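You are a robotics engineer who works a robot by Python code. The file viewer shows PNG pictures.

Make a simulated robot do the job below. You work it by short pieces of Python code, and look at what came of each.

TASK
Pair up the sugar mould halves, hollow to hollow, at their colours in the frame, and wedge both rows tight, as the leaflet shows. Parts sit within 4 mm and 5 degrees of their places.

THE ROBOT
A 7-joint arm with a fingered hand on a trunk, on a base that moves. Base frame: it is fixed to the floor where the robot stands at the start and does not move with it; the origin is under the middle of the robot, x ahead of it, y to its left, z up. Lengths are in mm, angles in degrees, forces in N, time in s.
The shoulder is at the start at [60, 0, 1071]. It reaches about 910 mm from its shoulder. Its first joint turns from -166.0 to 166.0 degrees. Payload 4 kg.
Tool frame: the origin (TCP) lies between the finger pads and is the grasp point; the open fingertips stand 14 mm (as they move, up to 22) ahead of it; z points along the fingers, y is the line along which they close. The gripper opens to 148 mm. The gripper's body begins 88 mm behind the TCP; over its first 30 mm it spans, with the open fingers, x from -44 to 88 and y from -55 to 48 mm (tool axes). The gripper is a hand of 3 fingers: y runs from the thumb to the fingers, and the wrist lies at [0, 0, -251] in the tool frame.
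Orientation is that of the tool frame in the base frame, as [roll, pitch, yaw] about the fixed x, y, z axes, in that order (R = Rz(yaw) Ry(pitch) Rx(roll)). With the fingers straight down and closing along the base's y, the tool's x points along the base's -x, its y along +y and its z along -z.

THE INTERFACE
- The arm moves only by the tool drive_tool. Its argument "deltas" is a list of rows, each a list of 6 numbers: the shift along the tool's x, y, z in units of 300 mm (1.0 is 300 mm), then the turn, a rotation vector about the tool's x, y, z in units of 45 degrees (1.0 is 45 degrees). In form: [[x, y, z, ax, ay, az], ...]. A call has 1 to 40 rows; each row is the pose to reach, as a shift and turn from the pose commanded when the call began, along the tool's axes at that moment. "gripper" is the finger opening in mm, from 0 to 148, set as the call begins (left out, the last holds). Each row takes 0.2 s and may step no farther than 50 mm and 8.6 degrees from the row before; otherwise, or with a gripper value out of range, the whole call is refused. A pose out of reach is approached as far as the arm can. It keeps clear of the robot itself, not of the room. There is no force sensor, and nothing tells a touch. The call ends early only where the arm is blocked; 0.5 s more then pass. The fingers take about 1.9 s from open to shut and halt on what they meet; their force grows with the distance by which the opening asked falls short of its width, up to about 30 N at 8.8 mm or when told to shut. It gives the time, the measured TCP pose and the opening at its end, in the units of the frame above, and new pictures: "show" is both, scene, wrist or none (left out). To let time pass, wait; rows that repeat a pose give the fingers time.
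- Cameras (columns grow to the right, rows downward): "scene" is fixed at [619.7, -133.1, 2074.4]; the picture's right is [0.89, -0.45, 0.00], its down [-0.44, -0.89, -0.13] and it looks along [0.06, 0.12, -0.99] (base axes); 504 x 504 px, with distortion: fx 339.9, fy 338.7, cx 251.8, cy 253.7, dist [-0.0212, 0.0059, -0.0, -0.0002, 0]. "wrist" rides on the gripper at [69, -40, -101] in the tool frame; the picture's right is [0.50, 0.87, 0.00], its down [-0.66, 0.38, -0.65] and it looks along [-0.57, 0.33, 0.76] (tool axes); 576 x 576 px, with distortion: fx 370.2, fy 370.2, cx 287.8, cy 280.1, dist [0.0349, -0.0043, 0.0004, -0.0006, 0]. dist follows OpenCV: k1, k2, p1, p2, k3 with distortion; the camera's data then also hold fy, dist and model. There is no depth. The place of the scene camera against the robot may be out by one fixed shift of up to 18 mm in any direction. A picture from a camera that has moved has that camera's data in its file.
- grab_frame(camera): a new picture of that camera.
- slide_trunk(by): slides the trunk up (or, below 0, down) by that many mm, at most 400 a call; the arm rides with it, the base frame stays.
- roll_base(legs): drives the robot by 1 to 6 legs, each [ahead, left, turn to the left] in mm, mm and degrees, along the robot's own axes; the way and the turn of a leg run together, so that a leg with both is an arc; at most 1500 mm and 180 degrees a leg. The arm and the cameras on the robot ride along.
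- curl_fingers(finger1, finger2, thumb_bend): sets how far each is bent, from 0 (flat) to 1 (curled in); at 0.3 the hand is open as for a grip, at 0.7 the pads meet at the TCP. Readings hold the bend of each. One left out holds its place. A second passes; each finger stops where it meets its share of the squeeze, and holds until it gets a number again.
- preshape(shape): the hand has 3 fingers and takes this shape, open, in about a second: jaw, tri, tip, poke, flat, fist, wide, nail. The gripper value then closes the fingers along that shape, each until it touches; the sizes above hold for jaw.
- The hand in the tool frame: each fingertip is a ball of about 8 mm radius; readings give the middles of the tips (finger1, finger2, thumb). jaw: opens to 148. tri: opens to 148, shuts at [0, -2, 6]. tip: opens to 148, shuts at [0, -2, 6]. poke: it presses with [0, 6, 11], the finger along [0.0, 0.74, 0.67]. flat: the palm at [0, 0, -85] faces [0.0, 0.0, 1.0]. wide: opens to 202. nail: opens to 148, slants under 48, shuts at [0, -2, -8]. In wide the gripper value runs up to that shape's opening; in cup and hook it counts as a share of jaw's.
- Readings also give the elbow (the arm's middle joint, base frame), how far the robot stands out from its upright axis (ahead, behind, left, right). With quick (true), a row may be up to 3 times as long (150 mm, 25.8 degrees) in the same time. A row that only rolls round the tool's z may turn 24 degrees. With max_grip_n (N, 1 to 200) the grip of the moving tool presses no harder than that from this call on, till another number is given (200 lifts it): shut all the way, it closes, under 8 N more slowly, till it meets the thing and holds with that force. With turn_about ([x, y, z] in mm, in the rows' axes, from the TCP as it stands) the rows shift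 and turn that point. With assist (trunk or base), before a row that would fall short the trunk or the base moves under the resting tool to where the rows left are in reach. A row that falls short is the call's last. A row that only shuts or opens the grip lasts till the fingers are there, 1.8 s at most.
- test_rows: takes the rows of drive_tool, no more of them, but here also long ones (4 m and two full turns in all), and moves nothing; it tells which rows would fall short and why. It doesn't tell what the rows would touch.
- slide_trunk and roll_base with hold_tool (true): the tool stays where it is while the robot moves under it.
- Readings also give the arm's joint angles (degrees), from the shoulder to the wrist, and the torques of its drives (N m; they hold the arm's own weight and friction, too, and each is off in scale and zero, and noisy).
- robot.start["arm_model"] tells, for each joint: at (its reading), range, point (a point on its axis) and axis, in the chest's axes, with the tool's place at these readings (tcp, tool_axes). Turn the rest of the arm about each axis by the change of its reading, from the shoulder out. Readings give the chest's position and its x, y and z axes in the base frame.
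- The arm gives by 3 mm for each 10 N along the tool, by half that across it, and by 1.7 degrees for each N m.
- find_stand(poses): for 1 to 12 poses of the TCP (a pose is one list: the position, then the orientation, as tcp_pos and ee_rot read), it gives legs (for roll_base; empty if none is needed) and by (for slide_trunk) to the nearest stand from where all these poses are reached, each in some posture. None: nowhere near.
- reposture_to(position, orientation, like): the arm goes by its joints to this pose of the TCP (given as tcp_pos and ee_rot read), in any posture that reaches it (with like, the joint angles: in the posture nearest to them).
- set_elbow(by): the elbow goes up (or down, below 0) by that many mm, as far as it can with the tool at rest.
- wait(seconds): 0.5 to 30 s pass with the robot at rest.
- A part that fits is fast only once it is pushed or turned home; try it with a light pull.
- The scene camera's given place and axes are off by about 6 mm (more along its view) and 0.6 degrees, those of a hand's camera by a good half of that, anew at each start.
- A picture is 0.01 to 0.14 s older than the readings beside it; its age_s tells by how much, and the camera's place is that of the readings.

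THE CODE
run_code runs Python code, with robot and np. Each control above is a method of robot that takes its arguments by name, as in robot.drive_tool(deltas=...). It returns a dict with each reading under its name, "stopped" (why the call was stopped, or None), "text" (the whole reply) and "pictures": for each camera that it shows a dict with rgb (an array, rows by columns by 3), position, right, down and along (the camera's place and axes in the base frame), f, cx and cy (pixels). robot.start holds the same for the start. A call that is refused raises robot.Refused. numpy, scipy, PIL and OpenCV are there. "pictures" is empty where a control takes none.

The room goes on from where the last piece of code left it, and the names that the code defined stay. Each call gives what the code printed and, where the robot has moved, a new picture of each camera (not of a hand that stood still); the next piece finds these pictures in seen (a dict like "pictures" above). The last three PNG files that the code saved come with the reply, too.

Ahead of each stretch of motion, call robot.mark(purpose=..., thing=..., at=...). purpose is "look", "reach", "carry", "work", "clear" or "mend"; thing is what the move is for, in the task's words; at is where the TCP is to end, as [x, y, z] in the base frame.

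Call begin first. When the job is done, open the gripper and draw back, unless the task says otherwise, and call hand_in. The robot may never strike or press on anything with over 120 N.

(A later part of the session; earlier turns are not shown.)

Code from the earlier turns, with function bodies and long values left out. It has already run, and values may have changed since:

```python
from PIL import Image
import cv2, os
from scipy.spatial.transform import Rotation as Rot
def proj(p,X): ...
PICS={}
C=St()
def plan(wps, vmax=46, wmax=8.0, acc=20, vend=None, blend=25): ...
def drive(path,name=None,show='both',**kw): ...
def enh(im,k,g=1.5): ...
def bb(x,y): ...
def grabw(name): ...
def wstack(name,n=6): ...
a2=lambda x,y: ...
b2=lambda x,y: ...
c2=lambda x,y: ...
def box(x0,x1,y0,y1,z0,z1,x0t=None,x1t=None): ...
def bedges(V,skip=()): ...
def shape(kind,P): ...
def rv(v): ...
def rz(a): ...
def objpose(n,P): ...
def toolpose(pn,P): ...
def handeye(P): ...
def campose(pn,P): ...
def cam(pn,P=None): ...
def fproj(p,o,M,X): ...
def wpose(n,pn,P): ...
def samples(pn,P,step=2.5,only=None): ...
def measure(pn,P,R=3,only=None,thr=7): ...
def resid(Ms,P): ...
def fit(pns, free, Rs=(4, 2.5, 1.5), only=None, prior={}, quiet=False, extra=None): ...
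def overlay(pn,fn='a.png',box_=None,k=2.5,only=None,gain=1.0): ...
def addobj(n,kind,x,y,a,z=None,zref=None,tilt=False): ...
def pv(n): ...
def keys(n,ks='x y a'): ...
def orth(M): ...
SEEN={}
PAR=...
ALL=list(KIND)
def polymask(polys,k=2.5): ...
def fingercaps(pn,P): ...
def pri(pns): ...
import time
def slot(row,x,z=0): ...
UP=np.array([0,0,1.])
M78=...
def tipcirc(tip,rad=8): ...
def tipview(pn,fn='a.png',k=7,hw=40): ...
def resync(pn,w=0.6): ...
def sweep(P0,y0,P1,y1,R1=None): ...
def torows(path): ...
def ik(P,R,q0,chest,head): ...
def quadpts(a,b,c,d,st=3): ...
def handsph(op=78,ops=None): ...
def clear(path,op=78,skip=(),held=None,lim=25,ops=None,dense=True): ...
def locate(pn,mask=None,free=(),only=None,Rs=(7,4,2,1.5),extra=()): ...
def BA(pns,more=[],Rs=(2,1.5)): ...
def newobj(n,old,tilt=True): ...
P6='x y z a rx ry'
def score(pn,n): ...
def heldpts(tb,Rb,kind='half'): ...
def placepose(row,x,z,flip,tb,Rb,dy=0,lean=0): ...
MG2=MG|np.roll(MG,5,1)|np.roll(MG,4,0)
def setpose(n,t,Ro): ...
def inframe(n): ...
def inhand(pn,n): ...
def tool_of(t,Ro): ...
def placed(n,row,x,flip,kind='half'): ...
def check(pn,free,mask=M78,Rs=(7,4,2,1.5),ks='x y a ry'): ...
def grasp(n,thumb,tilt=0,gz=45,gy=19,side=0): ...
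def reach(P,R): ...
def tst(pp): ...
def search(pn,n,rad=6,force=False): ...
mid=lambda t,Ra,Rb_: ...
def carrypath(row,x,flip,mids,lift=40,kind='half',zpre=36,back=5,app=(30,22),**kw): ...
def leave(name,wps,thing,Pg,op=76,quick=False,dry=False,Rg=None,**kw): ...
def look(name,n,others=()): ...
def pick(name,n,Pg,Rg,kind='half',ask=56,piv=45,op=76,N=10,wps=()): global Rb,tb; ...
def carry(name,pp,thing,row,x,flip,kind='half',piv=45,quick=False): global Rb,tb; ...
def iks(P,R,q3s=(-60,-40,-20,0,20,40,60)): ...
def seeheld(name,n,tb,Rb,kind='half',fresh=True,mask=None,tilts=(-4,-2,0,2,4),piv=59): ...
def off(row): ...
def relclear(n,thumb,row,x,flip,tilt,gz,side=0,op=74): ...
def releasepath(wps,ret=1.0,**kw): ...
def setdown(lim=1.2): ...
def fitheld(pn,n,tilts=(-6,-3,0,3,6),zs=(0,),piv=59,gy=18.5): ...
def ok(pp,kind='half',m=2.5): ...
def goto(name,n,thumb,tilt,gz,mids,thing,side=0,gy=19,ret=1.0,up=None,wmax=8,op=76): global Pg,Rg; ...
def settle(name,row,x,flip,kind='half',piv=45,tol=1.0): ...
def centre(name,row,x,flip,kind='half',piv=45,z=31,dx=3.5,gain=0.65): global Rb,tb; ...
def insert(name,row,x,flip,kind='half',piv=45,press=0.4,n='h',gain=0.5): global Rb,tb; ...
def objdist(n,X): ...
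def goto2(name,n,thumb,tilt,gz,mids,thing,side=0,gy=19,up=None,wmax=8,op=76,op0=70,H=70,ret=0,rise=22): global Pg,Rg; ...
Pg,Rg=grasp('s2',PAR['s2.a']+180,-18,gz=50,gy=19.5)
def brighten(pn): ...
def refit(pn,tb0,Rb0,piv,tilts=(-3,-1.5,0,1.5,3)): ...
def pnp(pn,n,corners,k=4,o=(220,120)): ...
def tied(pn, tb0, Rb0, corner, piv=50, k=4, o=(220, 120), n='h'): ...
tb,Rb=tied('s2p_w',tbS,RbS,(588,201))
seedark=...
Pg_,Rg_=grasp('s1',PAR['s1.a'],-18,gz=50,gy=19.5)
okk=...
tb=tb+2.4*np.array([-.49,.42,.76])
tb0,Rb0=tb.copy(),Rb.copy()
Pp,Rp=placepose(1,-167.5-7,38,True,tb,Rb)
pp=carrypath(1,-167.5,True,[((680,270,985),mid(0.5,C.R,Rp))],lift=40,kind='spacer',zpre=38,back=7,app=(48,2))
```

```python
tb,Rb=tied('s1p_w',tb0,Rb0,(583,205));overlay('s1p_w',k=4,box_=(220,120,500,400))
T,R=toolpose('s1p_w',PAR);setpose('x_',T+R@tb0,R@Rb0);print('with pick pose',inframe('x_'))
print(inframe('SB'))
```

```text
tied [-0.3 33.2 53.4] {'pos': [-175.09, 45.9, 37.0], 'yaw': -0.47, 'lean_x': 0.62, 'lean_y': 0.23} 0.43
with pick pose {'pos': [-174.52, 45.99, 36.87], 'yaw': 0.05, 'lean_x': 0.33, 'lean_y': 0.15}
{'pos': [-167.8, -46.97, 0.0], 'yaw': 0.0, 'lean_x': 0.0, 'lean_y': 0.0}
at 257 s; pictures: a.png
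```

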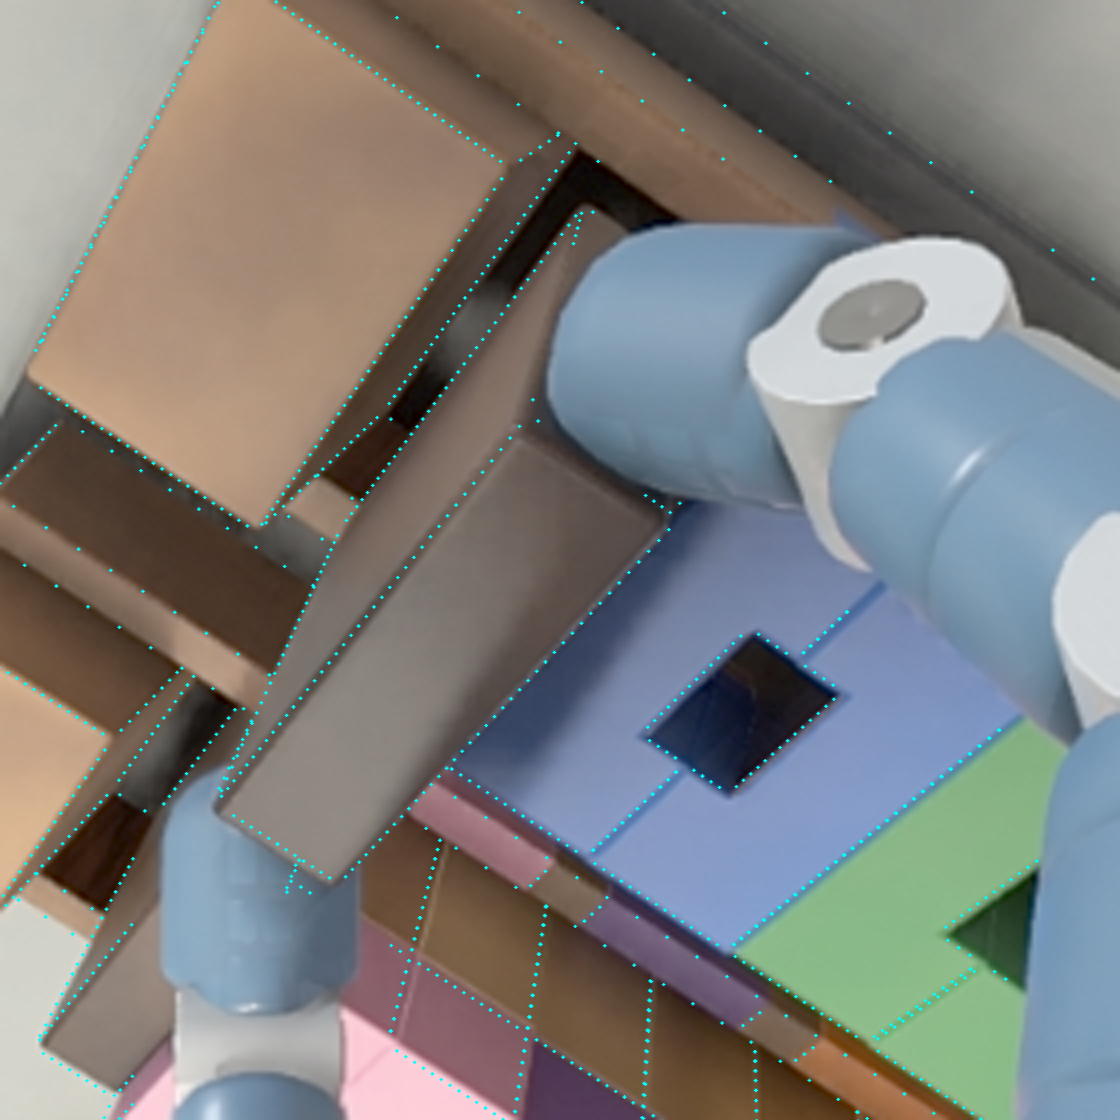

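```python
e,d=off(1);dy=0.3*e
pp=[placepose(1,x,z,True,tb,Rb,dy=dy) for x,z in [(-174.5,32),(-172.5,25),(-171,14),(-170,5),(-168.5,1.8),(-167.7,0)]]
print(clear(pp,56,lim=8))
r=drive(pp);print(r['fingertips'])
tb0,Rb0=tb.copy(),Rb.copy()
seedark('s1d')
```

```text
{'F': (6.4, 'th', 5), 'A7': (-0.1, 'f1', 5)}
t 259.1 tcp [759.4, 169.8, 905.8] err [1.6 0.4 0.6] [-0.2, 0.01, 0.05] open 55.6 q [-20.7, 51.4, -5.2, 78.9, 13.1, 64.9, 19.8] chest [221.9, 40.9, 1145.5]
[[32.1, 18.4, 5.2], [-30.8, 18.2, 5.6], [-0.3, -35.0, 6.0]]
s1d_w 1671 med 0.31 | 
tied [-1.4 33.  53.6] {'pos': [-168.38, 46.84, 0.34], 'yaw': 0.48, 'lean_x': 0.79, 'lean_y': 1.59} 0.59
cmd error [0.1 1.7 0.5] [-0.25, 0.19, 0.02]
at 259 s; pictures: scene, wrist, a.png
```

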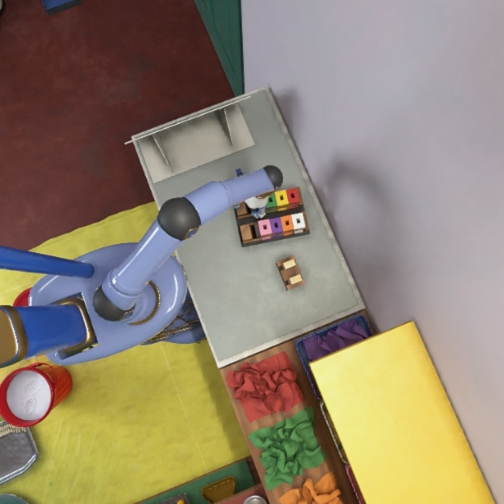

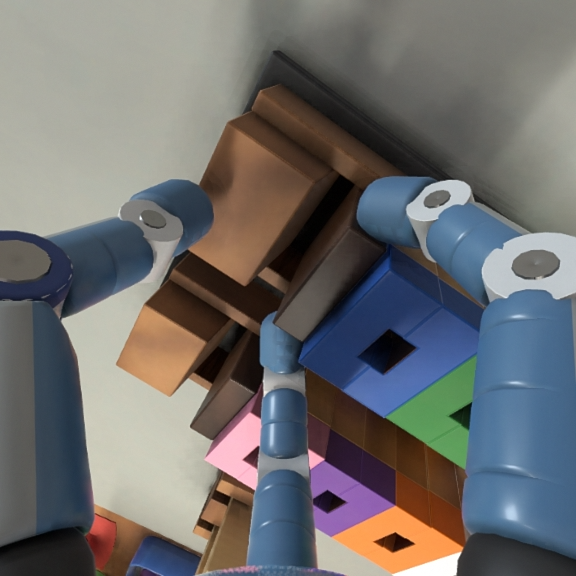

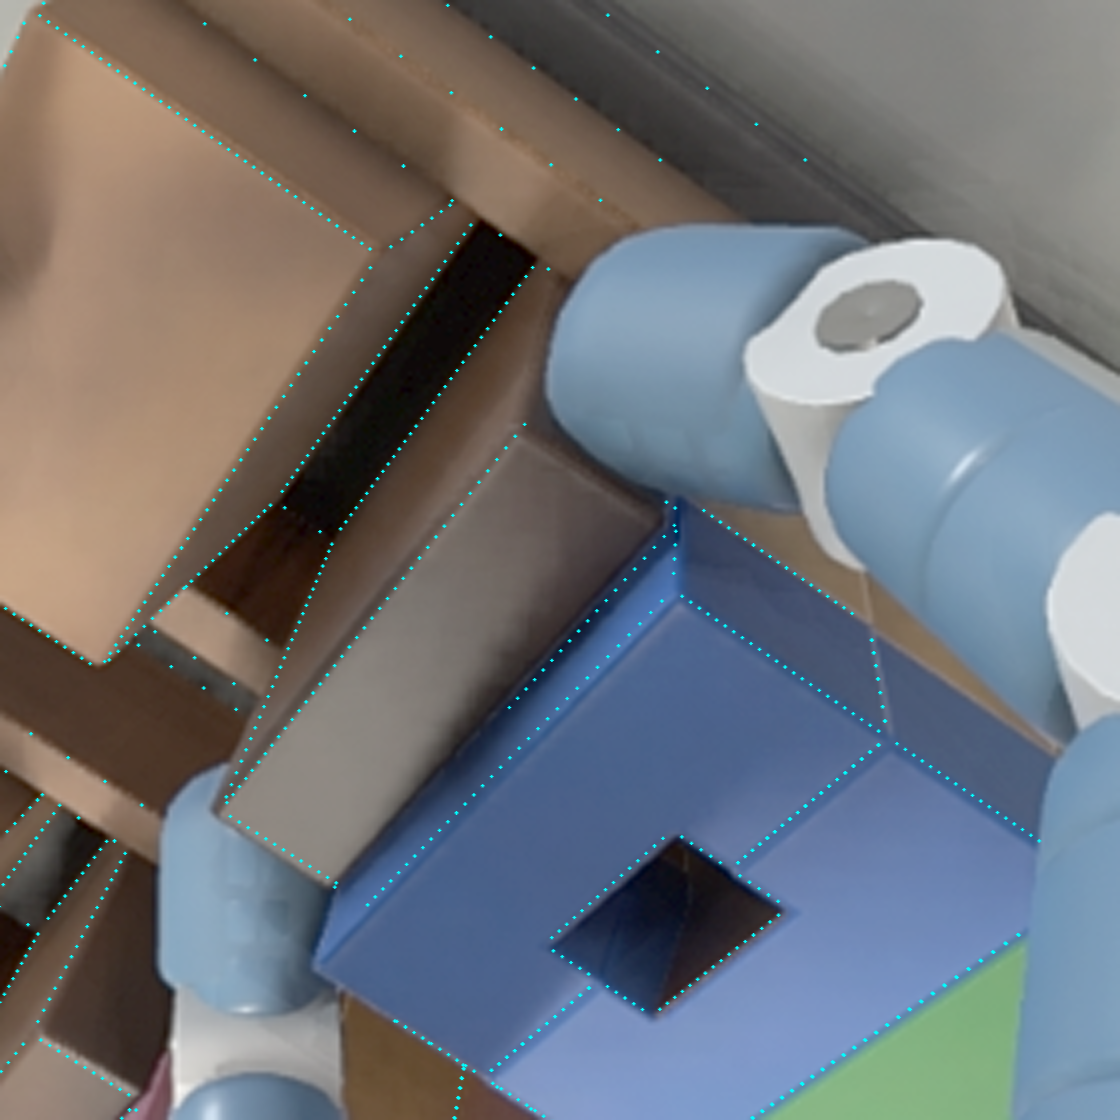

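```python
print(list(PICS)[:60])
import os;print([f for f in os.listdir('.') if f.endswith('.png')])
# which wrist pictures see the wedges closest
L=[]
for pn,p in PICS.items():
    if not pn.endswith('_w'): continue
    try: c=cam(pn)
    except Exception: continue
    for n in('k1','k2'):
        X=np.array([PAR[n+'.x'],PAR[n+'.y'],917.]);v=X-c['position']
        if v@np.array(c['along'])>0.5*np.linalg.norm(v):
            u=proj(c,X)
            if (u>10).all() and (u<566).all(): L.append((round(np.linalg.norm(v)),pn,n,u.round().tolist(),round(np.degrees(np.arctan2(-v[1],-v[0]))),round(np.degrees(np.arcsin(-v[2]/np.linalg.norm(v))))))
for l in sorted(L)[:40]: print(l)
```

```text
['s_s', 's_w', 'b1_s', 'b1_w', 'leaf_s', 'leaf_w', 'v1_s', 'v1_w', 'v2_s', 'v2_w', 'r2a_s', 'r2a_w', 'r1a_s', 'r1a_w', 'r1g_s', 'r1g_w', 'r1g2_w', 'r1p_s', 'r1p_w', 'r1p2_w', 'r1q_s', 'r1q_w', 'r1d_s', 'r1d_w', 'r1o_s', 'r1o_w', 'm1_s', 'm1_w', 'm1b_w', 'm2_s', 'm2_w', 'm3_s', 'm3_w', 'm4_s', 'm4_w', 'r2b_s', 'r2b_w', 'r2g_w', 'r2p_w', 'r2d_w', 'y2a_s', 'y2a_w', 'y2g_w', 'y2p_w', 'y2d_w', 'y1a_s', 'y1a_w', 'y1b_s', 'y1b_w', 'y1g_w', 'y1p_w', 'y1q_w', 'y1q2_w', 'y1r_w', 'y1s_w', 'y1d_w', 'g1a_s', 'g1a_w', 'g1g_w', 'g1p_w']
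['a.png', 'c.png', 'b.png']
(138, 's2g_w', 'k1', [553.0, 428.0], -142, 39)
(155, 's2a_w', 'k1', [536.0, 364.0], -143, 49)
(180, 'r1g2_w', 'k1', [532.0, 400.0], -20, 27)
(180, 'r1g_w', 'k1', [532.0, 401.0], -20, 27)
(200, 'r1a_w', 'k1', [490.0, 319.0], -20, 37)
(201, 'r1g2_w', 'k2', [411.0, 451.0], -38, 24)
(201, 'r1g_w', 'k2', [411.0, 452.0], -38, 24)
(219, 'r1a_w', 'k2', [394.0, 374.0], -38, 33)
(220, 'w1d_w', 'k2', [37.0, 503.0], 76, 16)
(220, 'w1e_w', 'k2', [29.0, 505.0], 75, 16)
(224, 'o2d_w', 'k2', [128.0, 493.0], 88, 15)
(226, 'w2d_w', 'k2', [75.0, 444.0], 72, 22)
(228, 'o1d_w', 'k2', [166.0, 485.0], 94, 13)
(234, 'w1p_w', 'k2', [64.0, 422.0], 77, 24)
(235, 'v1d_w', 'k2', [196.0, 474.0], 94, 18)
(237, 'o1q_w', 'k2', [166.0, 427.0], 95, 20)
(237, 'o2p_w', 'k2', [146.0, 421.0], 90, 23)
(239, 'w2q_w', 'k2', [114.0, 395.0], 74, 29)
(239, 'w2r_w', 'k2', [123.0, 393.0], 74, 29)
(244, 'o1p_w', 'k2', [170.0, 418.0], 96, 21)
(244, 'v2d_w', 'k2', [232.0, 465.0], 99, 20)
(248, 'v1r_w', 'k2', [207.0, 422.0], 95, 25)
(249, 'v1q_w', 'k2', [210.0, 427.0], 95, 25)
(251, 'p2d_w', 'k2', [270.0, 514.0], 98, 24)
(251, 'v1p_w', 'k2', [212.0, 411.0], 96, 26)
(252, 'p1d_w', 'k2', [255.0, 465.0], 91, 23)
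(254, 'now_w', 'k2', [296.0, 543.0], 101, 23)
(255, 's2d_w', 'k2', [297.0, 542.0], 101, 23)
(258, 'w2p_w', 'k2', [189.0, 382.0], 69, 36)
(259, 'v2q_w', 'k2', [234.0, 409.0], 100, 26)
(263, 'v2p_w', 'k2', [241.0, 407.0], 101, 27)
(266, 'p1q_w', 'k2', [279.0, 423.0], 92, 28)
(271, 'p1p_w', 'k2', [284.0, 415.0], 93, 28)
(272, 'p2p_w', 'k2', [300.0, 455.0], 100, 30)
(274, 's2p_w', 'k2', [328.0, 488.0], 103, 29)
(275, 'w1d_w', 'k1', [49.0, 537.0], 78, 13)
(275, 'w1e_w', 'k1', [42.0, 539.0], 77, 13)
(280, 'o2d_w', 'k1', [121.0, 524.0], 87, 12)
(280, 'w2d_w', 'k1', [74.0, 491.0], 75, 18)
(284, 'o1d_w', 'k1', [152.0, 513.0], 92, 10)
at 259 s; pictures: none, as the robot has not moved
```

```python
enh(PICS['leaf_w']['rgb'],2.5,1.1).save('a.png')
ims=[]
for pn in ['s2g_w','s2a_w','r1g2_w','r1a_w']:
    c=cam(pn);u=proj(c,np.array([788,-112,890.]));x0=int(np.clip(u[0]-110,0,576-220));y0=int(np.clip(u[1]-110,0,576-220))
    im=PICS[pn].get('raw',PICS[pn]['rgb'])
    ims.append(np.array(enh(im[y0:y0+220,x0:x0+220],3,1.0)))
Image.fromarray(np.vstack([np.hstack(ims[:2]),np.hstack(ims[2:])])).save('b.png')
```

```text
at 259 s; pictures: a.png, b.png
```

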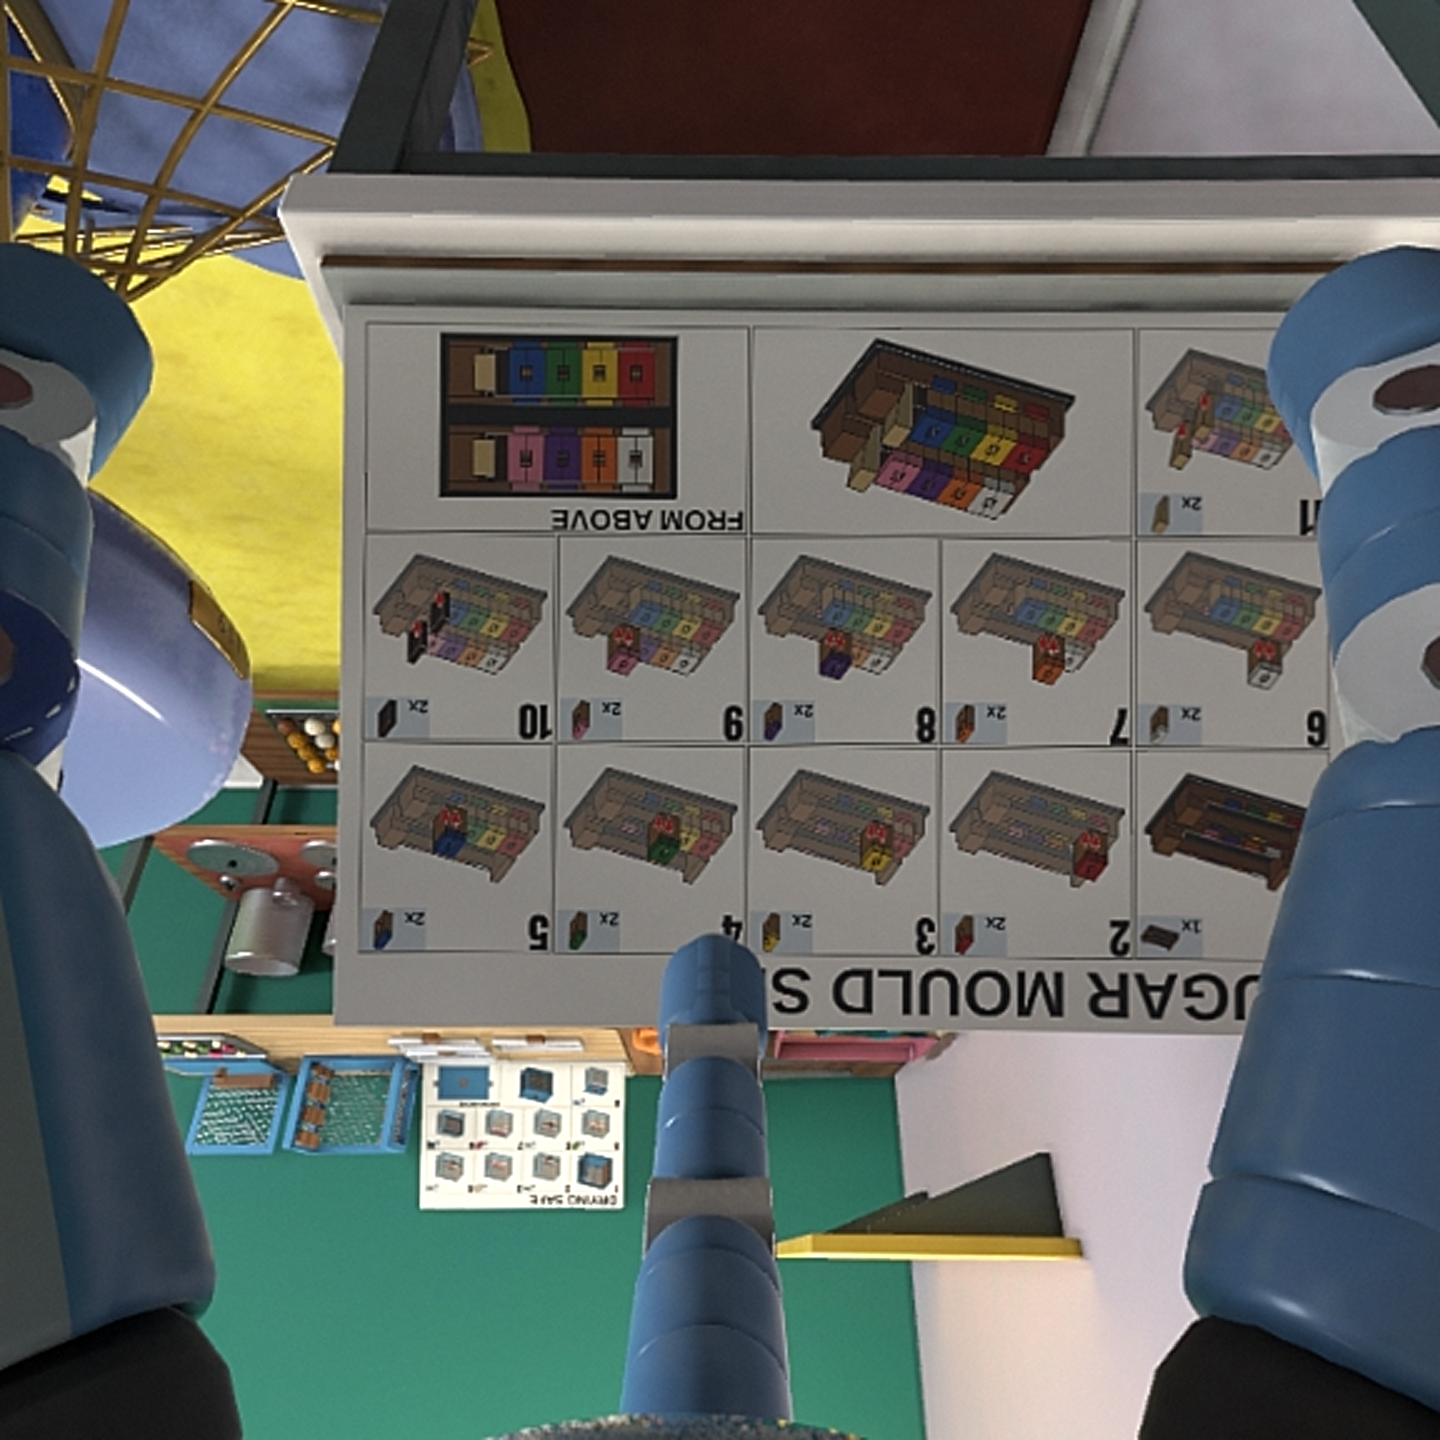

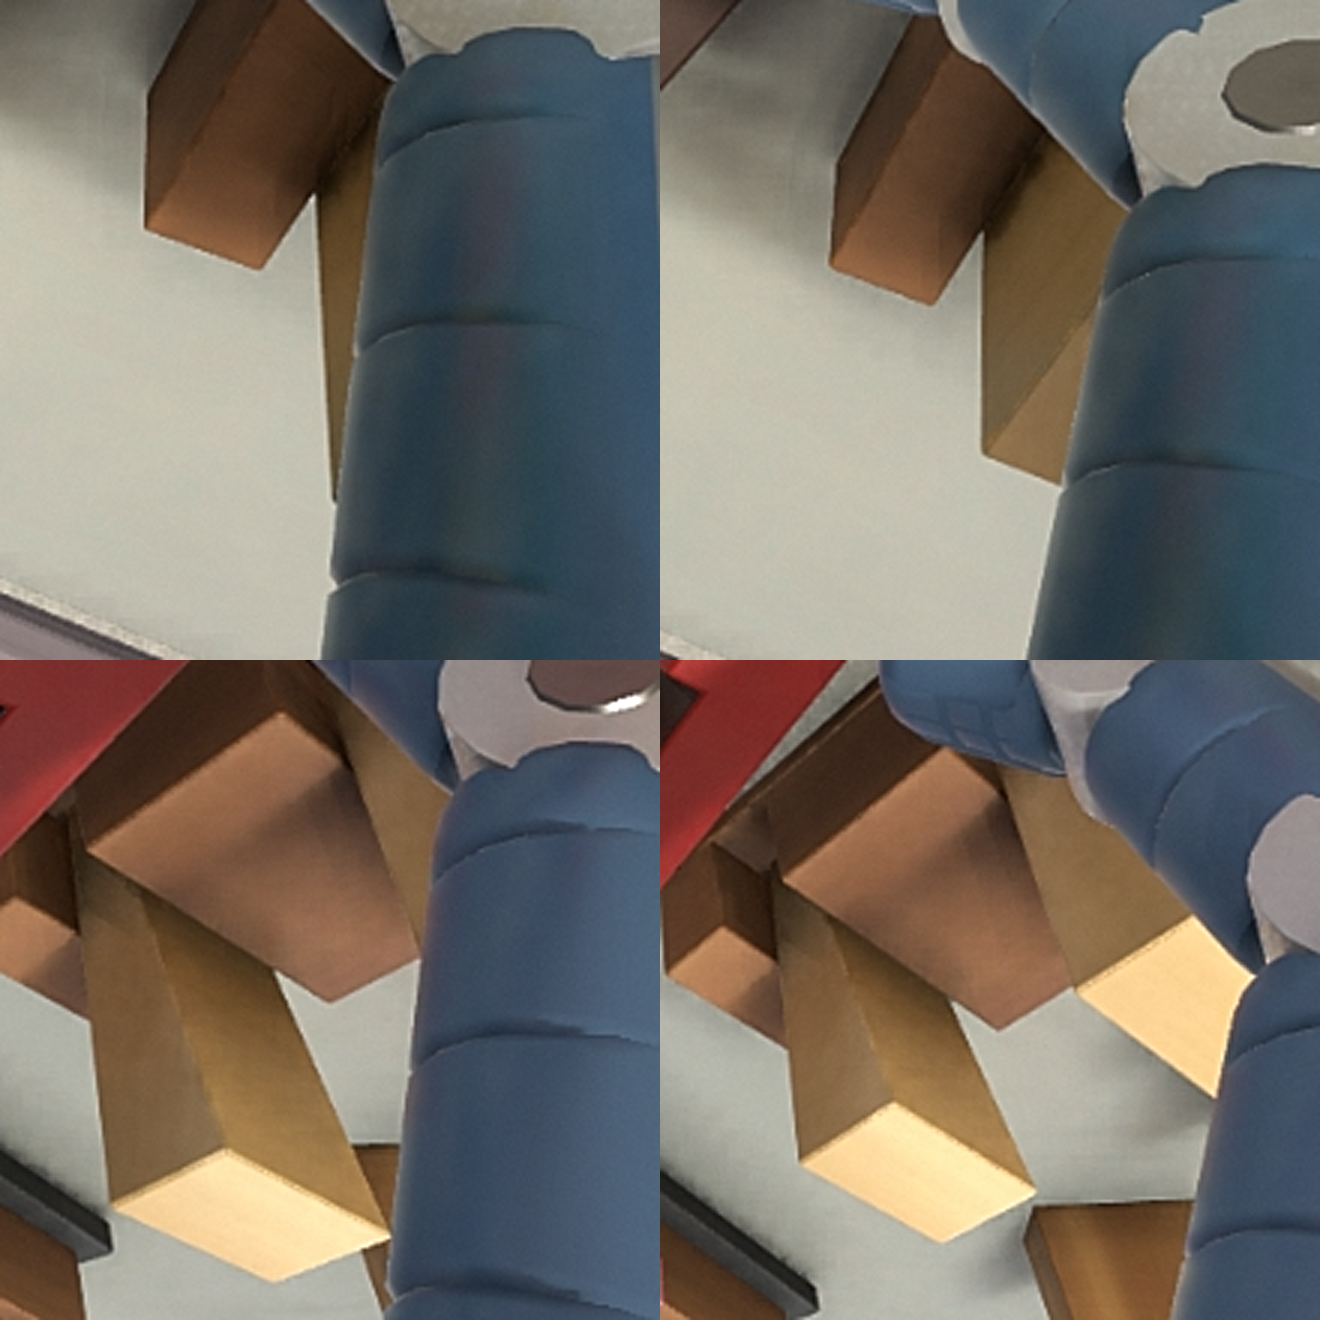

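```python
s_=shape('wedge',PAR);print(type(s_),len(s_));print(s_[0][0].round(1));print([type(x) for x in s_[0]],len(s_[0]))
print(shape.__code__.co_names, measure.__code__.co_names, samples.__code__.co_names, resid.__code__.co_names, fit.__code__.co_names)
```

```text
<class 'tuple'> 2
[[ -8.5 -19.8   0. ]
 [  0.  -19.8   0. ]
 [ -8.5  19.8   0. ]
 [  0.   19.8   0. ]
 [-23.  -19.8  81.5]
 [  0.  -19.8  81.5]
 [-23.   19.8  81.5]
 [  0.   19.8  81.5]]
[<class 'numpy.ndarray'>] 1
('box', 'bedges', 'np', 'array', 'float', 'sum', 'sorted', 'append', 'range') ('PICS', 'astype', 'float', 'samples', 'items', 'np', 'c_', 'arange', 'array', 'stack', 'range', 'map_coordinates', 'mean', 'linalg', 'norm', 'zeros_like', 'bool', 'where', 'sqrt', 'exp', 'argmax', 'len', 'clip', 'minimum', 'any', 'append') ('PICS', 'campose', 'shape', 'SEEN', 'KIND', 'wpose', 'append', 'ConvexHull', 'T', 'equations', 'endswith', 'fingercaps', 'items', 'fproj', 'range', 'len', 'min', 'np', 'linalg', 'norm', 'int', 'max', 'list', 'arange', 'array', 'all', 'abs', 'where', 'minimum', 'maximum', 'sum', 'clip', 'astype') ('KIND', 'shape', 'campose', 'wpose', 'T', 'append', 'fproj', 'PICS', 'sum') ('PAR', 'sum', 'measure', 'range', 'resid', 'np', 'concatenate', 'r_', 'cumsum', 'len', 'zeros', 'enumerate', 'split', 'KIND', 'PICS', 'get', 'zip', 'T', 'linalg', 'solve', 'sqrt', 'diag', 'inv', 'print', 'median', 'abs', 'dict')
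at 259 s; pictures: none, as the robot has not moved
```

```python
if 'shape0' not in globals(): shape0=shape
PAR['wS']=0.
def shape(kind,P):
    out=shape0(kind,P)
    if kind!='wedge': return out
    def fx(V):
        V=np.array(V,float).copy();m=(V[...,2]>40)&(V[...,0]<-5);V[...,2]=np.where(m,V[...,2]+P['wS'],V[...,2]);return V
    return [fx(V) for V in out[0]],[tuple(fx(x) if isinstance(x,np.ndarray) and x.shape[-1]==3 else x for x in e) for e in out[1]]
print(shape0('wedge',PAR)[1][:3])
PAR['wS']=2.;print(shape('wedge',PAR)[1][:12]);PAR['wS']=0.
print([(pn,'k2' in SEEN.get(pn,[]),pv(pn) if pn+'.x' in PAR else None) for pn in ['r1g2_w','r1a_w','s2a_w','w2d_w','o1q_w','o2p_w','w2q_w','v1_w','v2_w','r2a_w','r2b_w']])
```

```text
[[[ -8.5 -19.8   0. ]
  [  0.  -19.8   0. ]]

 [[  0.  -19.8   0. ]
  [  0.   19.8   0. ]]

 [[  0.   19.8   0. ]
  [ -8.5  19.8   0. ]]]
[(array([ -8.5, -19.8,   0. ]), array([  0. , -19.8,   0. ])), (array([  0. , -19.8,   0. ]), array([ 0. , 19.8,  0. ])), (array([ 0. , 19.8,  0. ]), array([-8.5, 19.8,  0. ])), (array([-8.5, 19.8,  0. ]), array([ -8.5, -19.8,   0. ])), (array([-23. , -19.8,  83.5]), array([  0. , -19.8,  81.5])), (array([  0. , -19.8,  81.5]), array([ 0. , 19.8, 81.5])), (array([ 0. , 19.8, 81.5]), array([-23. ,  19.8,  83.5])), (array([-23. ,  19.8,  83.5]), array([-23. , -19.8,  83.5])), (array([ -8.5, -19.8,   0. ]), array([-23. , -19.8,  83.5])), (array([  0. , -19.8,   0. ]), array([  0. , -19.8,  81.5])), (array([-8.5, 19.8,  0. ]), array([-23. ,  19.8,  83.5])), (array([ 0. , 19.8,  0. ]), array([ 0. , 19.8, 81.5]))]
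[('r1g2_w', True, {'x': 0.48, 'y': 0.08, 'z': 0.19, 'rx': 0.11, 'ry': 0.13, 'rz': -0.06}), ('r1a_w', True, {'x': -0.28, 'y': 0.56, 'z': -0.33, 'rx': 0.03, 'ry': -0.05, 'rz': -0.06}), ('s2a_w', True, {'x': 0.46, 'y': -1.55, 'z': -1.36, 'rx': 0.15, 'ry': 0.15, 'rz': 0.06}), ('w2d_w', True, {'x': -0.63, 'y': 0.05, 'z': -0.75, 'rx': 0.03, 'ry': 0.01, 'rz': 0.02}), ('o1q_w', True, {'x': 0.44, 'y': -0.25, 'z': 0.87, 'rx': -0.11, 'ry': -0.08, 'rz': -0.09}), ('o2p_w', True, {'x': 0.79, 'y': 0.21, 'z': -0.78, 'rx': -0.12, 'ry': -0.06, 'rz': -0.08}), ('w2q_w', True, {'x': -0.07, 'y': 0.34, 'z': -0.11, 'rx': 0.02, 'ry': -0.03, 'rz': 0.04}), ('v1_w', True, {'x': -0.84, 'y': 0.14, 'z': -0.3, 'rx': 0.05, 'ry': 0.08, 'rz': -0.06}), ('v2_w', True, {'x': 0.92, 'y': -0.15, 'z': -0.35, 'rx': 0.03, 'ry': -0.02, 'rz': 0.1}), ('r2a_w', True, {'x': -0.42, 'y': -1.25, 'z': -0.06, 'rx': 0.09, 'ry': -0.06, 'rz': -0.03}), ('r2b_w', True, {'x': 0.3, 'y': 0.71, 'z': -0.42, 'rx': -0.04, 'ry': 0.04, 'rz': 0.14})]
at 259 s; pictures: none, as the robot has not moved
```

```python
pns=['r1g2_w','r1a_w','s2a_w','w2d_w','o1q_w','o2p_w','w2q_w','v1_w','v2_w','r2a_w','r2b_w','o2d_w','o1d_w','v1d_w','w1p_w']
keep={k:PAR[k] for k in PAR}
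for pn in pns:
    if 'h' in SEEN[pn]: SEEN[pn]=[n for n in SEEN[pn] if n!='h']
free=['wS','wT','wB','wW']+keys('k1',P6)+keys('k2',P6)
pr={'k1.z':(836,3),'k2.z':(836,3)}
out=fit(pns,free,Rs=(3,2,1.5,1.5),only=['k1','k2'],prior=pr)
print({k:round(float(PAR[k]),2) for k in free})
for n in('k1','k2'):
    t,Ro=objpose(n,PAR);V=shape('wedge',PAR)[0][0]@Ro.T+t;print(n);print(V.round(1))
overlay('r1g2_w','a.png',box_=(356,300,576,520),k=5);overlay('r1a_w','b.png',box_=(340,240,560,460),k=5)
```

```text
Traceback (most recent call last):
  File "code128", line 7, in <module>
    out=fit(pns,free,Rs=(3,2,1.5,1.5),only=['k1','k2'],prior=pr)
TypeError: list indices must be integers or slices, not tuple
at 259 s; pictures: none, as the robot has not moved
```

```python
print(type(shape0('wedge',PAR)[1]),np.shape(shape0('wedge',PAR)[1]))
def shape(kind,P):
    out=shape0(kind,P)
    if kind!='wedge': return out
    def fx(V):
        V=np.array(V,float).copy();m=(V[...,2]>40)&(V[...,0]<-5);V[...,2]=np.where(m,V[...,2]+P['wS'],V[...,2]);return V
    return [fx(V) for V in out[0]],fx(out[1])
PAR.update(keep)
out=fit(pns,free,Rs=(3,2,1.5,1.5),only=['k1','k2'],prior=pr)
print({k:round(float(PAR[k]),2) for k in free})
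for n in('k1','k2'):
    t,Ro=objpose(n,PAR);V=shape('wedge',PAR)[0][0]@Ro.T+t;print(n);print(V.round(1))
overlay('r1g2_w','a.png',box_=(356,300,576,520),k=5);overlay('r1a_w','b.png',box_=(340,240,560,460),k=5)
```

```text
<class 'numpy.ndarray'> (12, 2, 3)
r1g2_w 173 med 0.30 | r1a_w 206 med 0.18 | s2a_w 56 med 0.37 | w2d_w 128 med 0.14 | o1q_w 255 med 0.13 | o2p_w 264 med 0.17 | w2q_w 208 med 0.21 | v2_w 159 med 0.11 | r2a_w 4 med 0.27 | o2d_w 130 med 0.11 | o1d_w 261 med 0.14 | v1d_w 255 med 0.14 | w1p_w 133 med 0.32 | 
{'wS': -1.49, 'wT': 22.3, 'wB': 9.06, 'wW': 39.68, 'k1.x': 785.53, 'k1.y': -139.48, 'k1.z': 836.83, 'k1.a': 84.66, 'k1.rx': 0.12, 'k1.ry': 4.88, 'k2.x': 790.83, 'k2.y': -82.37, 'k2.z': 836.66, 'k2.a': 84.61, 'k2.rx': 0.09, 'k2.ry': 4.55}
k1
[[ 804.4 -150.3  837.6]
 [ 805.3 -141.3  836.8]
 [ 764.9 -146.6  837.6]
 [ 765.8 -137.6  836.9]
 [ 804.  -156.7  918.4]
 [ 806.1 -134.4  918. ]
 [ 764.5 -153.   918.5]
 [ 766.6 -130.7  918.1]]
k2
[[ 809.7  -93.2  837.3]
 [ 810.6  -84.2  836.6]
 [ 770.2  -89.5  837.4]
 [ 771.1  -80.5  836.7]
 [ 809.2 -100.1  918.2]
 [ 811.3  -77.8  917.9]
 [ 769.7  -96.3  918.2]
 [ 771.8  -74.1  917.9]]
at 259 s; pictures: a.png, b.png
```

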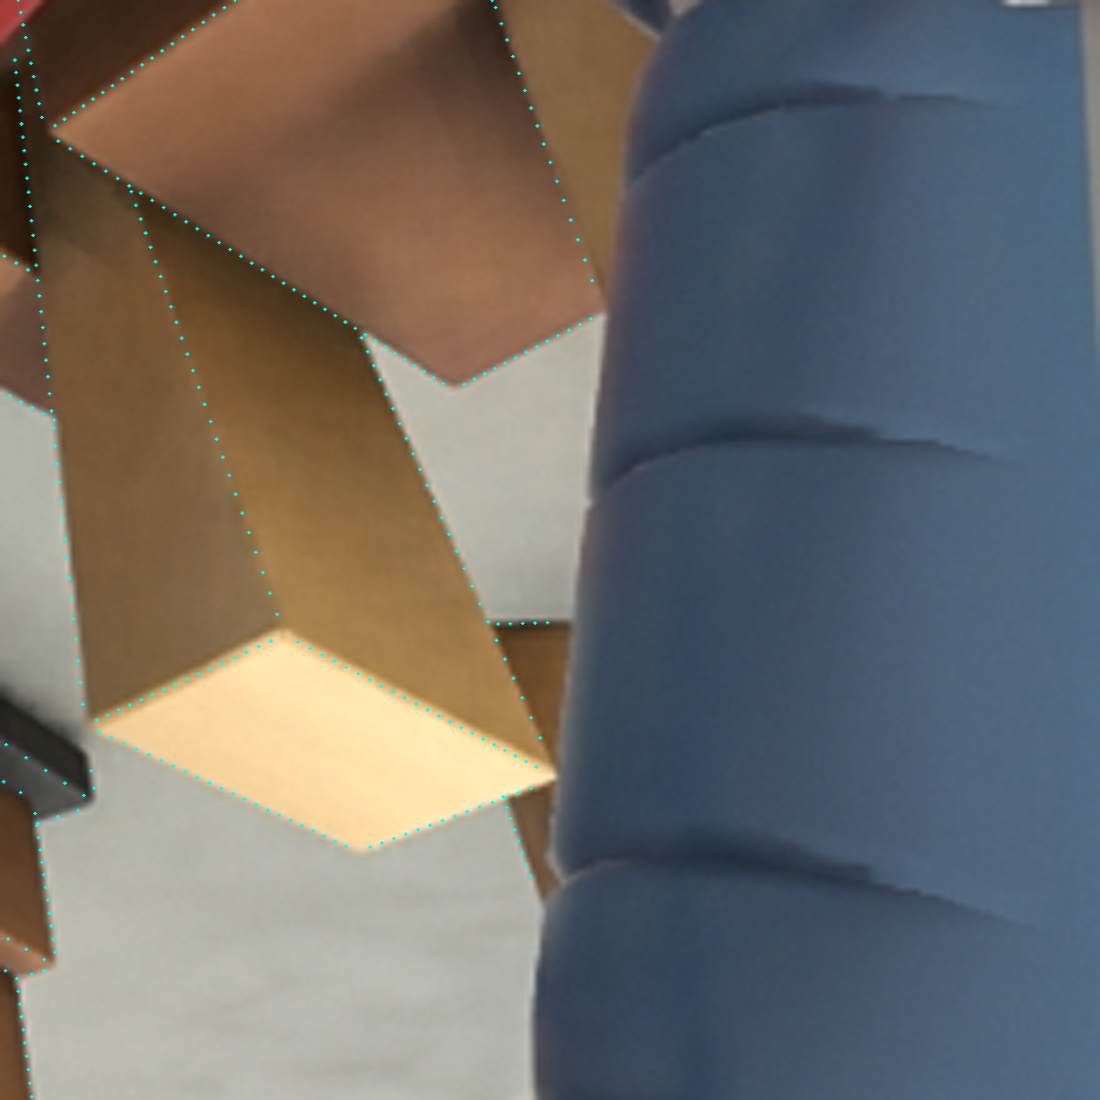

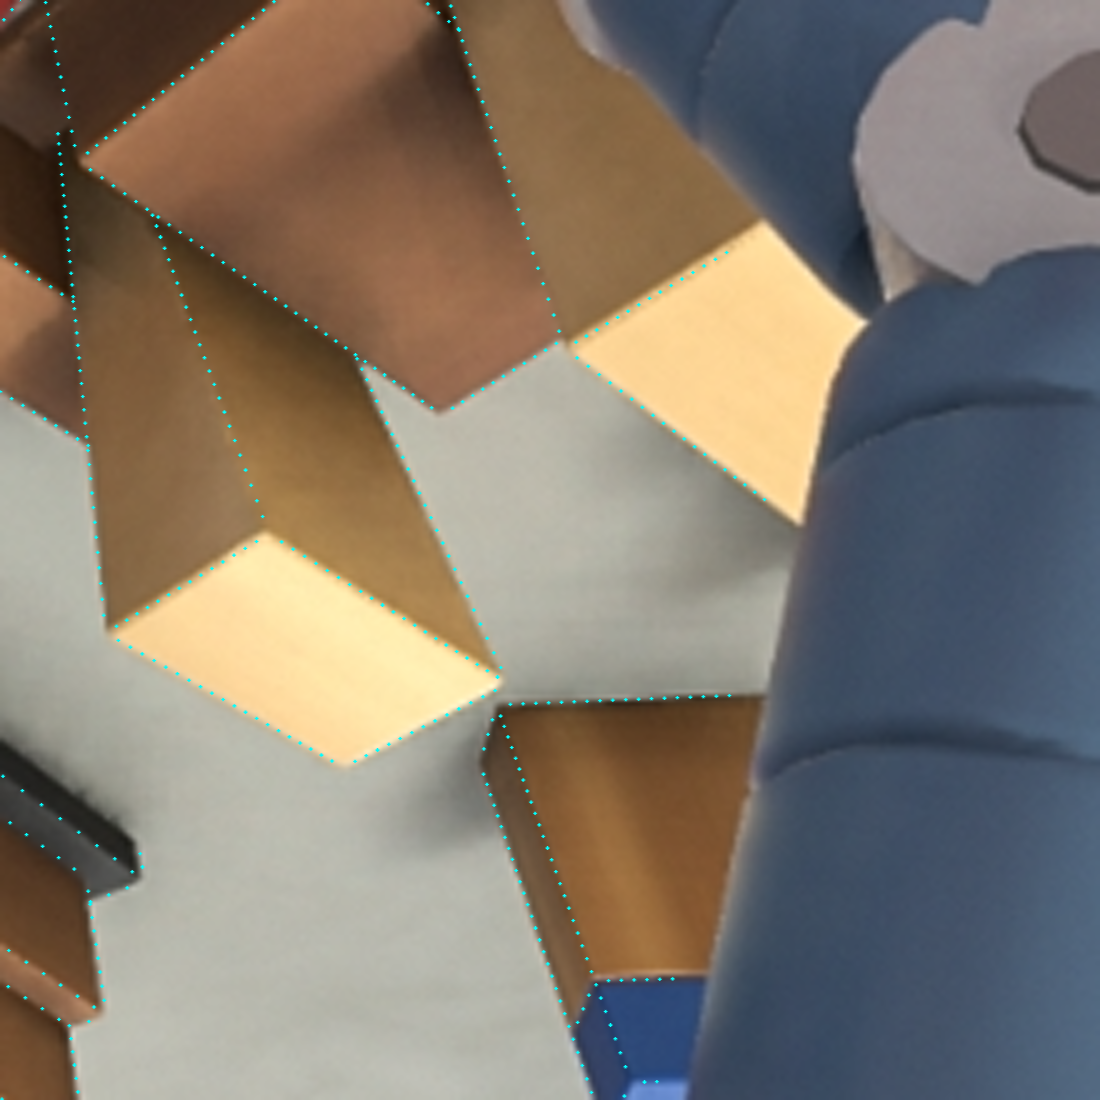

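```python
cen={}
for n in('k1','k2'):
    t,Ro=objpose(n,PAR);V=shape('wedge',PAR)[0][0]@Ro.T+t;cen[n]=V[4:].mean(0)
def shape(kind,P):
    out=shape0(kind,P)
    if kind!='wedge': return out
    def fx(V):
        V=np.array(V,float).copy();V[...,0]+=np.where(V[...,2]>40,P['wT'],P['wB'])/2;return V
    return [fx(V) for V in out[0]],fx(out[1])
PAR['wH']=80.
for n in('k1','k2'):
    PAR[n+'.x'],PAR[n+'.y'],PAR[n+'.z']=cen[n]-[0,0,80];PAR[n+'.rx']=PAR[n+'.ry']=0.
free=['wT','wB','wW']+keys('k1',P6)+keys('k2',P6)
out=fit(pns,free,Rs=(2,1.5,1.5),only=['k1','k2'])
print({k:round(float(PAR[k]),2) for k in free})
Pg_,Rg_=grasp('k2',PAR['k2.a'],-4.5,gz=76,gy=16);print(Pg_,reach(Pg_,Rg_))
sv=C.P,C.R;C.P,C.R=Pg_+34*UP,Rg_;print(clear([(Pg_,Rg_)],64,lim=20));C.P,C.R=sv
```

```text
r1g2_w 175 med 0.27 | r1a_w 204 med 0.30 | s2a_w 54 med 0.33 | w2d_w 132 med 0.14 | o1q_w 258 med 0.17 | o2p_w 268 med 0.19 | w2q_w 210 med 0.17 | v2_w 160 med 0.18 | r2a_w 3 med 0.78 | o2d_w 131 med 0.16 | o1d_w 266 med 0.19 | v1d_w 256 med 0.16 | w1p_w 137 med 0.29 | 
{'wT': 22.44, 'wB': 9.13, 'wW': 39.68, 'k1.x': 785.06, 'k1.y': -144.52, 'k1.z': 838.27, 'k1.a': 84.89, 'k1.rx': 0.11, 'k1.ry': 0.66, 'k2.x': 790.42, 'k2.y': -87.39, 'k2.z': 838.05, 'k2.a': 84.64, 'k2.rx': 0.05, 'k2.ry': 0.29}
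[791.9 -72.  915.8] 524
{'k2': (5.7, 'f1', 0)}
at 259 s; pictures: none, as the robot has not moved
```

```python
print(M78.dtype,M78.mean(),M78[520,520],M78[50,50])
placed('SA',1,-167.8,True,'spacer')
M78_=M78
MU=(M78|MG2) if M78[520,520] else (M78&MG2)
M78=MU
okk=goto2('k2a','k2',lambda:PAR['k2.a'],-4.5,76,[((772,70,985),0.4),((788,-40,985),0.92)],'wedge',gy=16,op=66,op0=72,H=85.5,ret=0.5)
M78=M78_
print(okk)
if 'k2a_w' in PICS: overlay('k2a_w',k=2.2)
```

```text
bool 0.2993827160493827 True False
release {'F': (9.5, 'th', 0), 'A7': (3.3, 'f2', 0), 'B6': (9.2, 'f2', 0), 'B7': (7.6, 'f2', 0), 'SA': (2.8, 'f2', 1)}
13 reach 524 555 {'k2': (6.6, 'f1', 13), 'A7': (4.4, 'f2', 0), 'SA': (10.4, 'f2', 0)}
t 260.8 tcp [758.1, 170.6, 928.2] err [ 0.7 -0.6  0.6] [-0.08, -0.24, 0.12] open 71.8 q [-20.8, 48.8, -5.3, 79.4, 12.8, 66.7, 20.3] chest [221.9, 40.9, 1145.4]
t 263.9 tcp [792.2, -75.7, 948.4] err [ 0.3 -3.7 -0.9] [0.24, -0.63, -0.24] open 66.3 q [-7.8, 43.4, -24.7, 88.2, 26.8, 54.6, 62.8] chest [221.8, 40.8, 1145.5]
k2a_w 776 med 0.31 | 
k2 score 0.66 {'x': 790.42, 'y': -87.39, 'a': 84.64, 'z': 838.05, 'rx': 0.05, 'ry': 0.29} -> {'x': 790.28, 'y': -87.03, 'a': 84.62, 'z': 838.05, 'rx': 0.05, 'ry': 0.29} {'x': -0.25, 'y': 1.99, 'z': 1.8, 'rx': -0.18, 'ry': -0.2, 'rz': 0.42}
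cmd error [ 0.1 -1.7  0.9] [0.06, -0.82, 0.18]
True
at 264 s; pictures: scene, wrist, a.png
```

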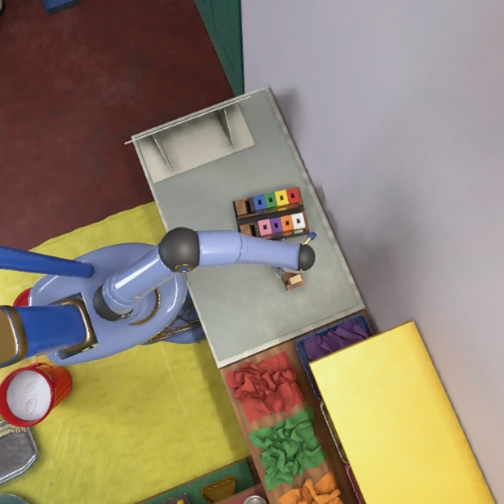

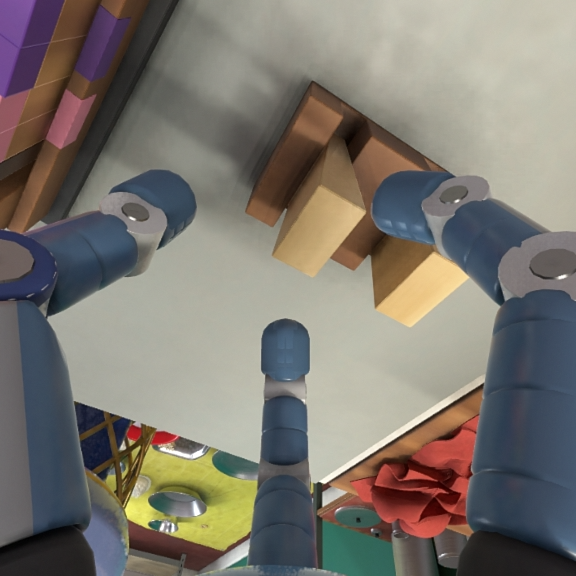

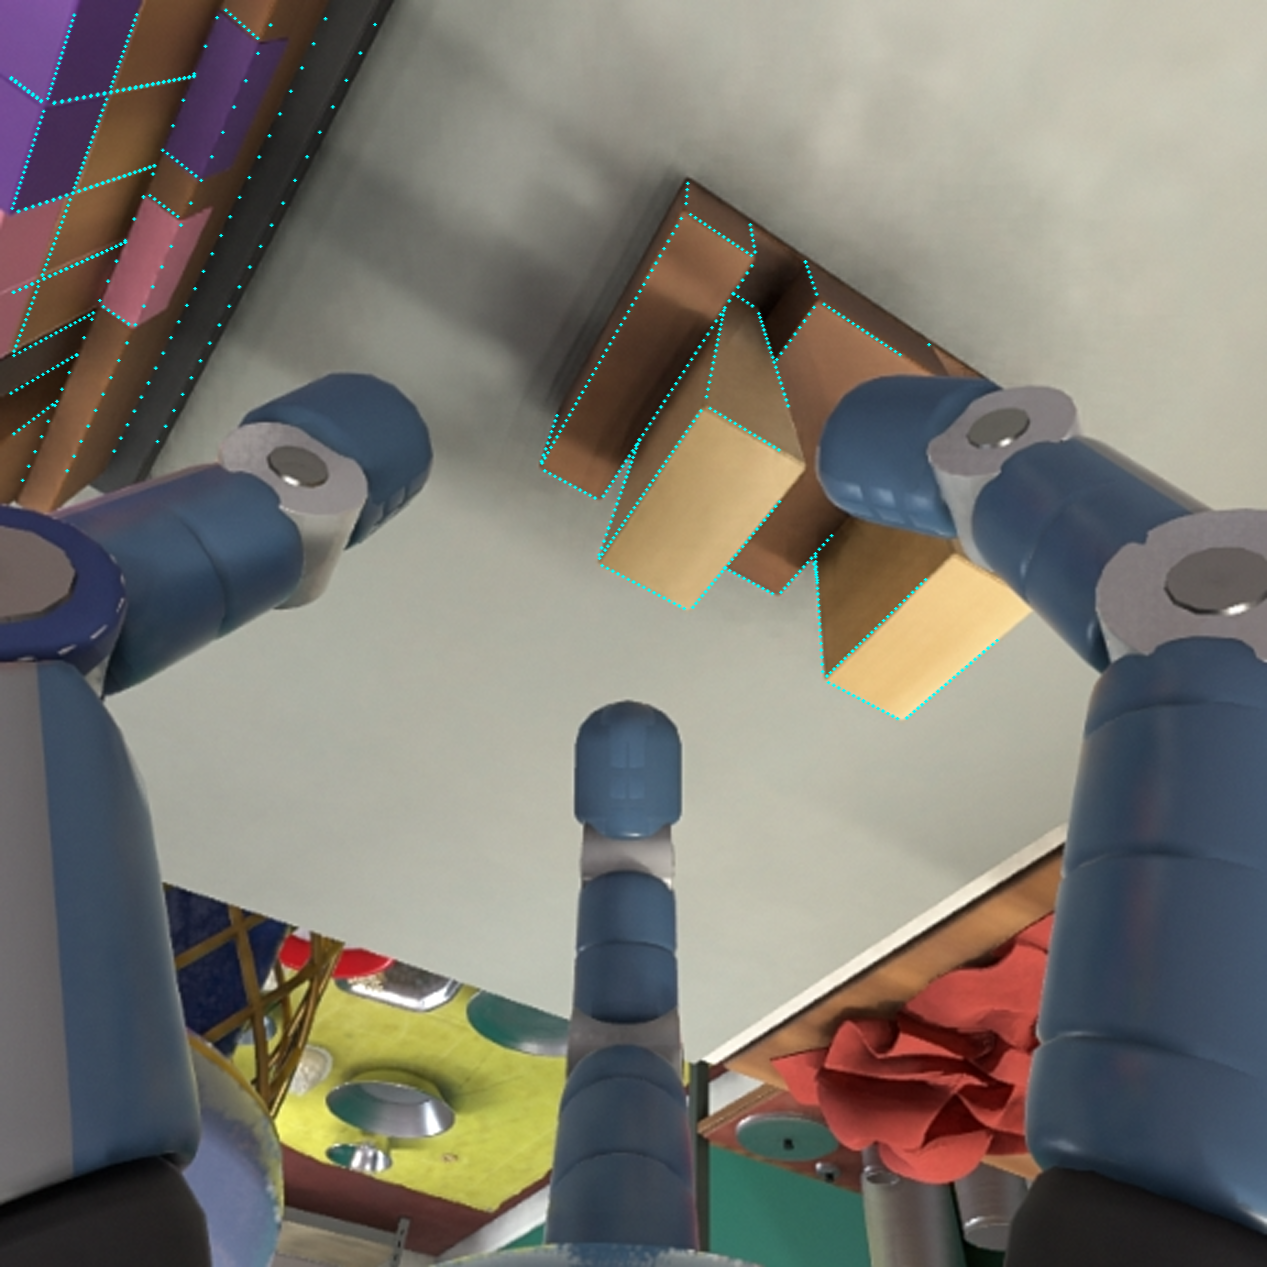

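```python
Pg,Rg=grasp('k2',PAR['k2.a'],-4.5,gz=76,gy=15.5)
def pickw(name,n):
    global tb,Rb
    pp=plan([(Pg,Rg)],acc=16,vend=10,vmax=22);cl=clear(pp,66,lim=12);print(cl)
    assert min([v[0] for v in cl.values()]+[9])>1.5
    r=drive(pp);assert not r['stopped']
    r=drive([(C.P,C.R)],gripper=41,max_grip_n=10);print(r['fingertips'])
    tb,Rb=tool_of(*objpose(n,PAR));ALL.remove(n);time.sleep(0.6);grabw(name)
pickw('k2g','k2')
im=PICS['k2g_w']['rgb'].astype(int)
bl=(im[...,2]>im[...,0]+15);bl[:150]=False
MG3=MG2|(cv2.dilate(cv2.morphologyEx(bl.astype(np.uint8),cv2.MORPH_OPEN,np.ones((3,3))),np.ones((7,7)))>0)
print(tb)
tb,Rb=seeheld('k2g','h',tb,Rb,kind='wedge',fresh=False,mask=MG3,piv=70,tilts=(-3,0,3));resync('k2g_w',0.7)
overlay('k2g_w',k=3,box_=(180,60,520,400))
print({k:round(float(PAR['h.'+k]),2) for k in P6.split()})
```

```text
{'k2': (6.6, 'f2', 1)}
t 265.0 tcp [791.9, -73.4, 914.4] err [ 0.2 -1.3 -1.4] [0.11, 0.09, -0.02] open 66.3 q [-7.3, 47.0, -23.5, 88.4, 27.9, 51.4, 62.2] chest [221.8, 40.8, 1145.5]
t 266.4 tcp [792.0, -73.6, 914.3] err [ 0.3 -1.5 -1.5] [0.01, 0.1, -0.02] open 43.7 q [-7.4, 47.0, -23.5, 88.4, 27.9, 51.3, 62.2] chest [221.9, 40.8, 1145.5]
[[24.6, 10.2, 4.2], [-26.1, 12.1, 3.3], [0.6, -21.8, 1.9]]
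[-0.3 19.5 75. ]
k2g_w 359 med 0.30 | 
score 0.24 (0.07) moved 6.1 mm 3.5 deg in tool: bottom [ 0.5 20.  69.8] grip [ 1.4 10.1  0.5]
{'x': 0.08, 'y': 1.71, 'z': 0.39, 'rx': -0.18, 'ry': -0.01, 'rz': 0.03} {'pos': [-83.69, -191.42, -0.94], 'yaw': -80.01, 'lean_x': 0.11, 'lean_y': 3.93}
cmd error [ 0.4  0.2 -1.1] [-0.17, 0.09, 0.01]
{'x': 791.1, 'y': -86.59, 'z': 843.61, 'a': 84.39, 'rx': 0.79, 'ry': 3.85}
at 266 s; pictures: scene, wrist, a.png
```

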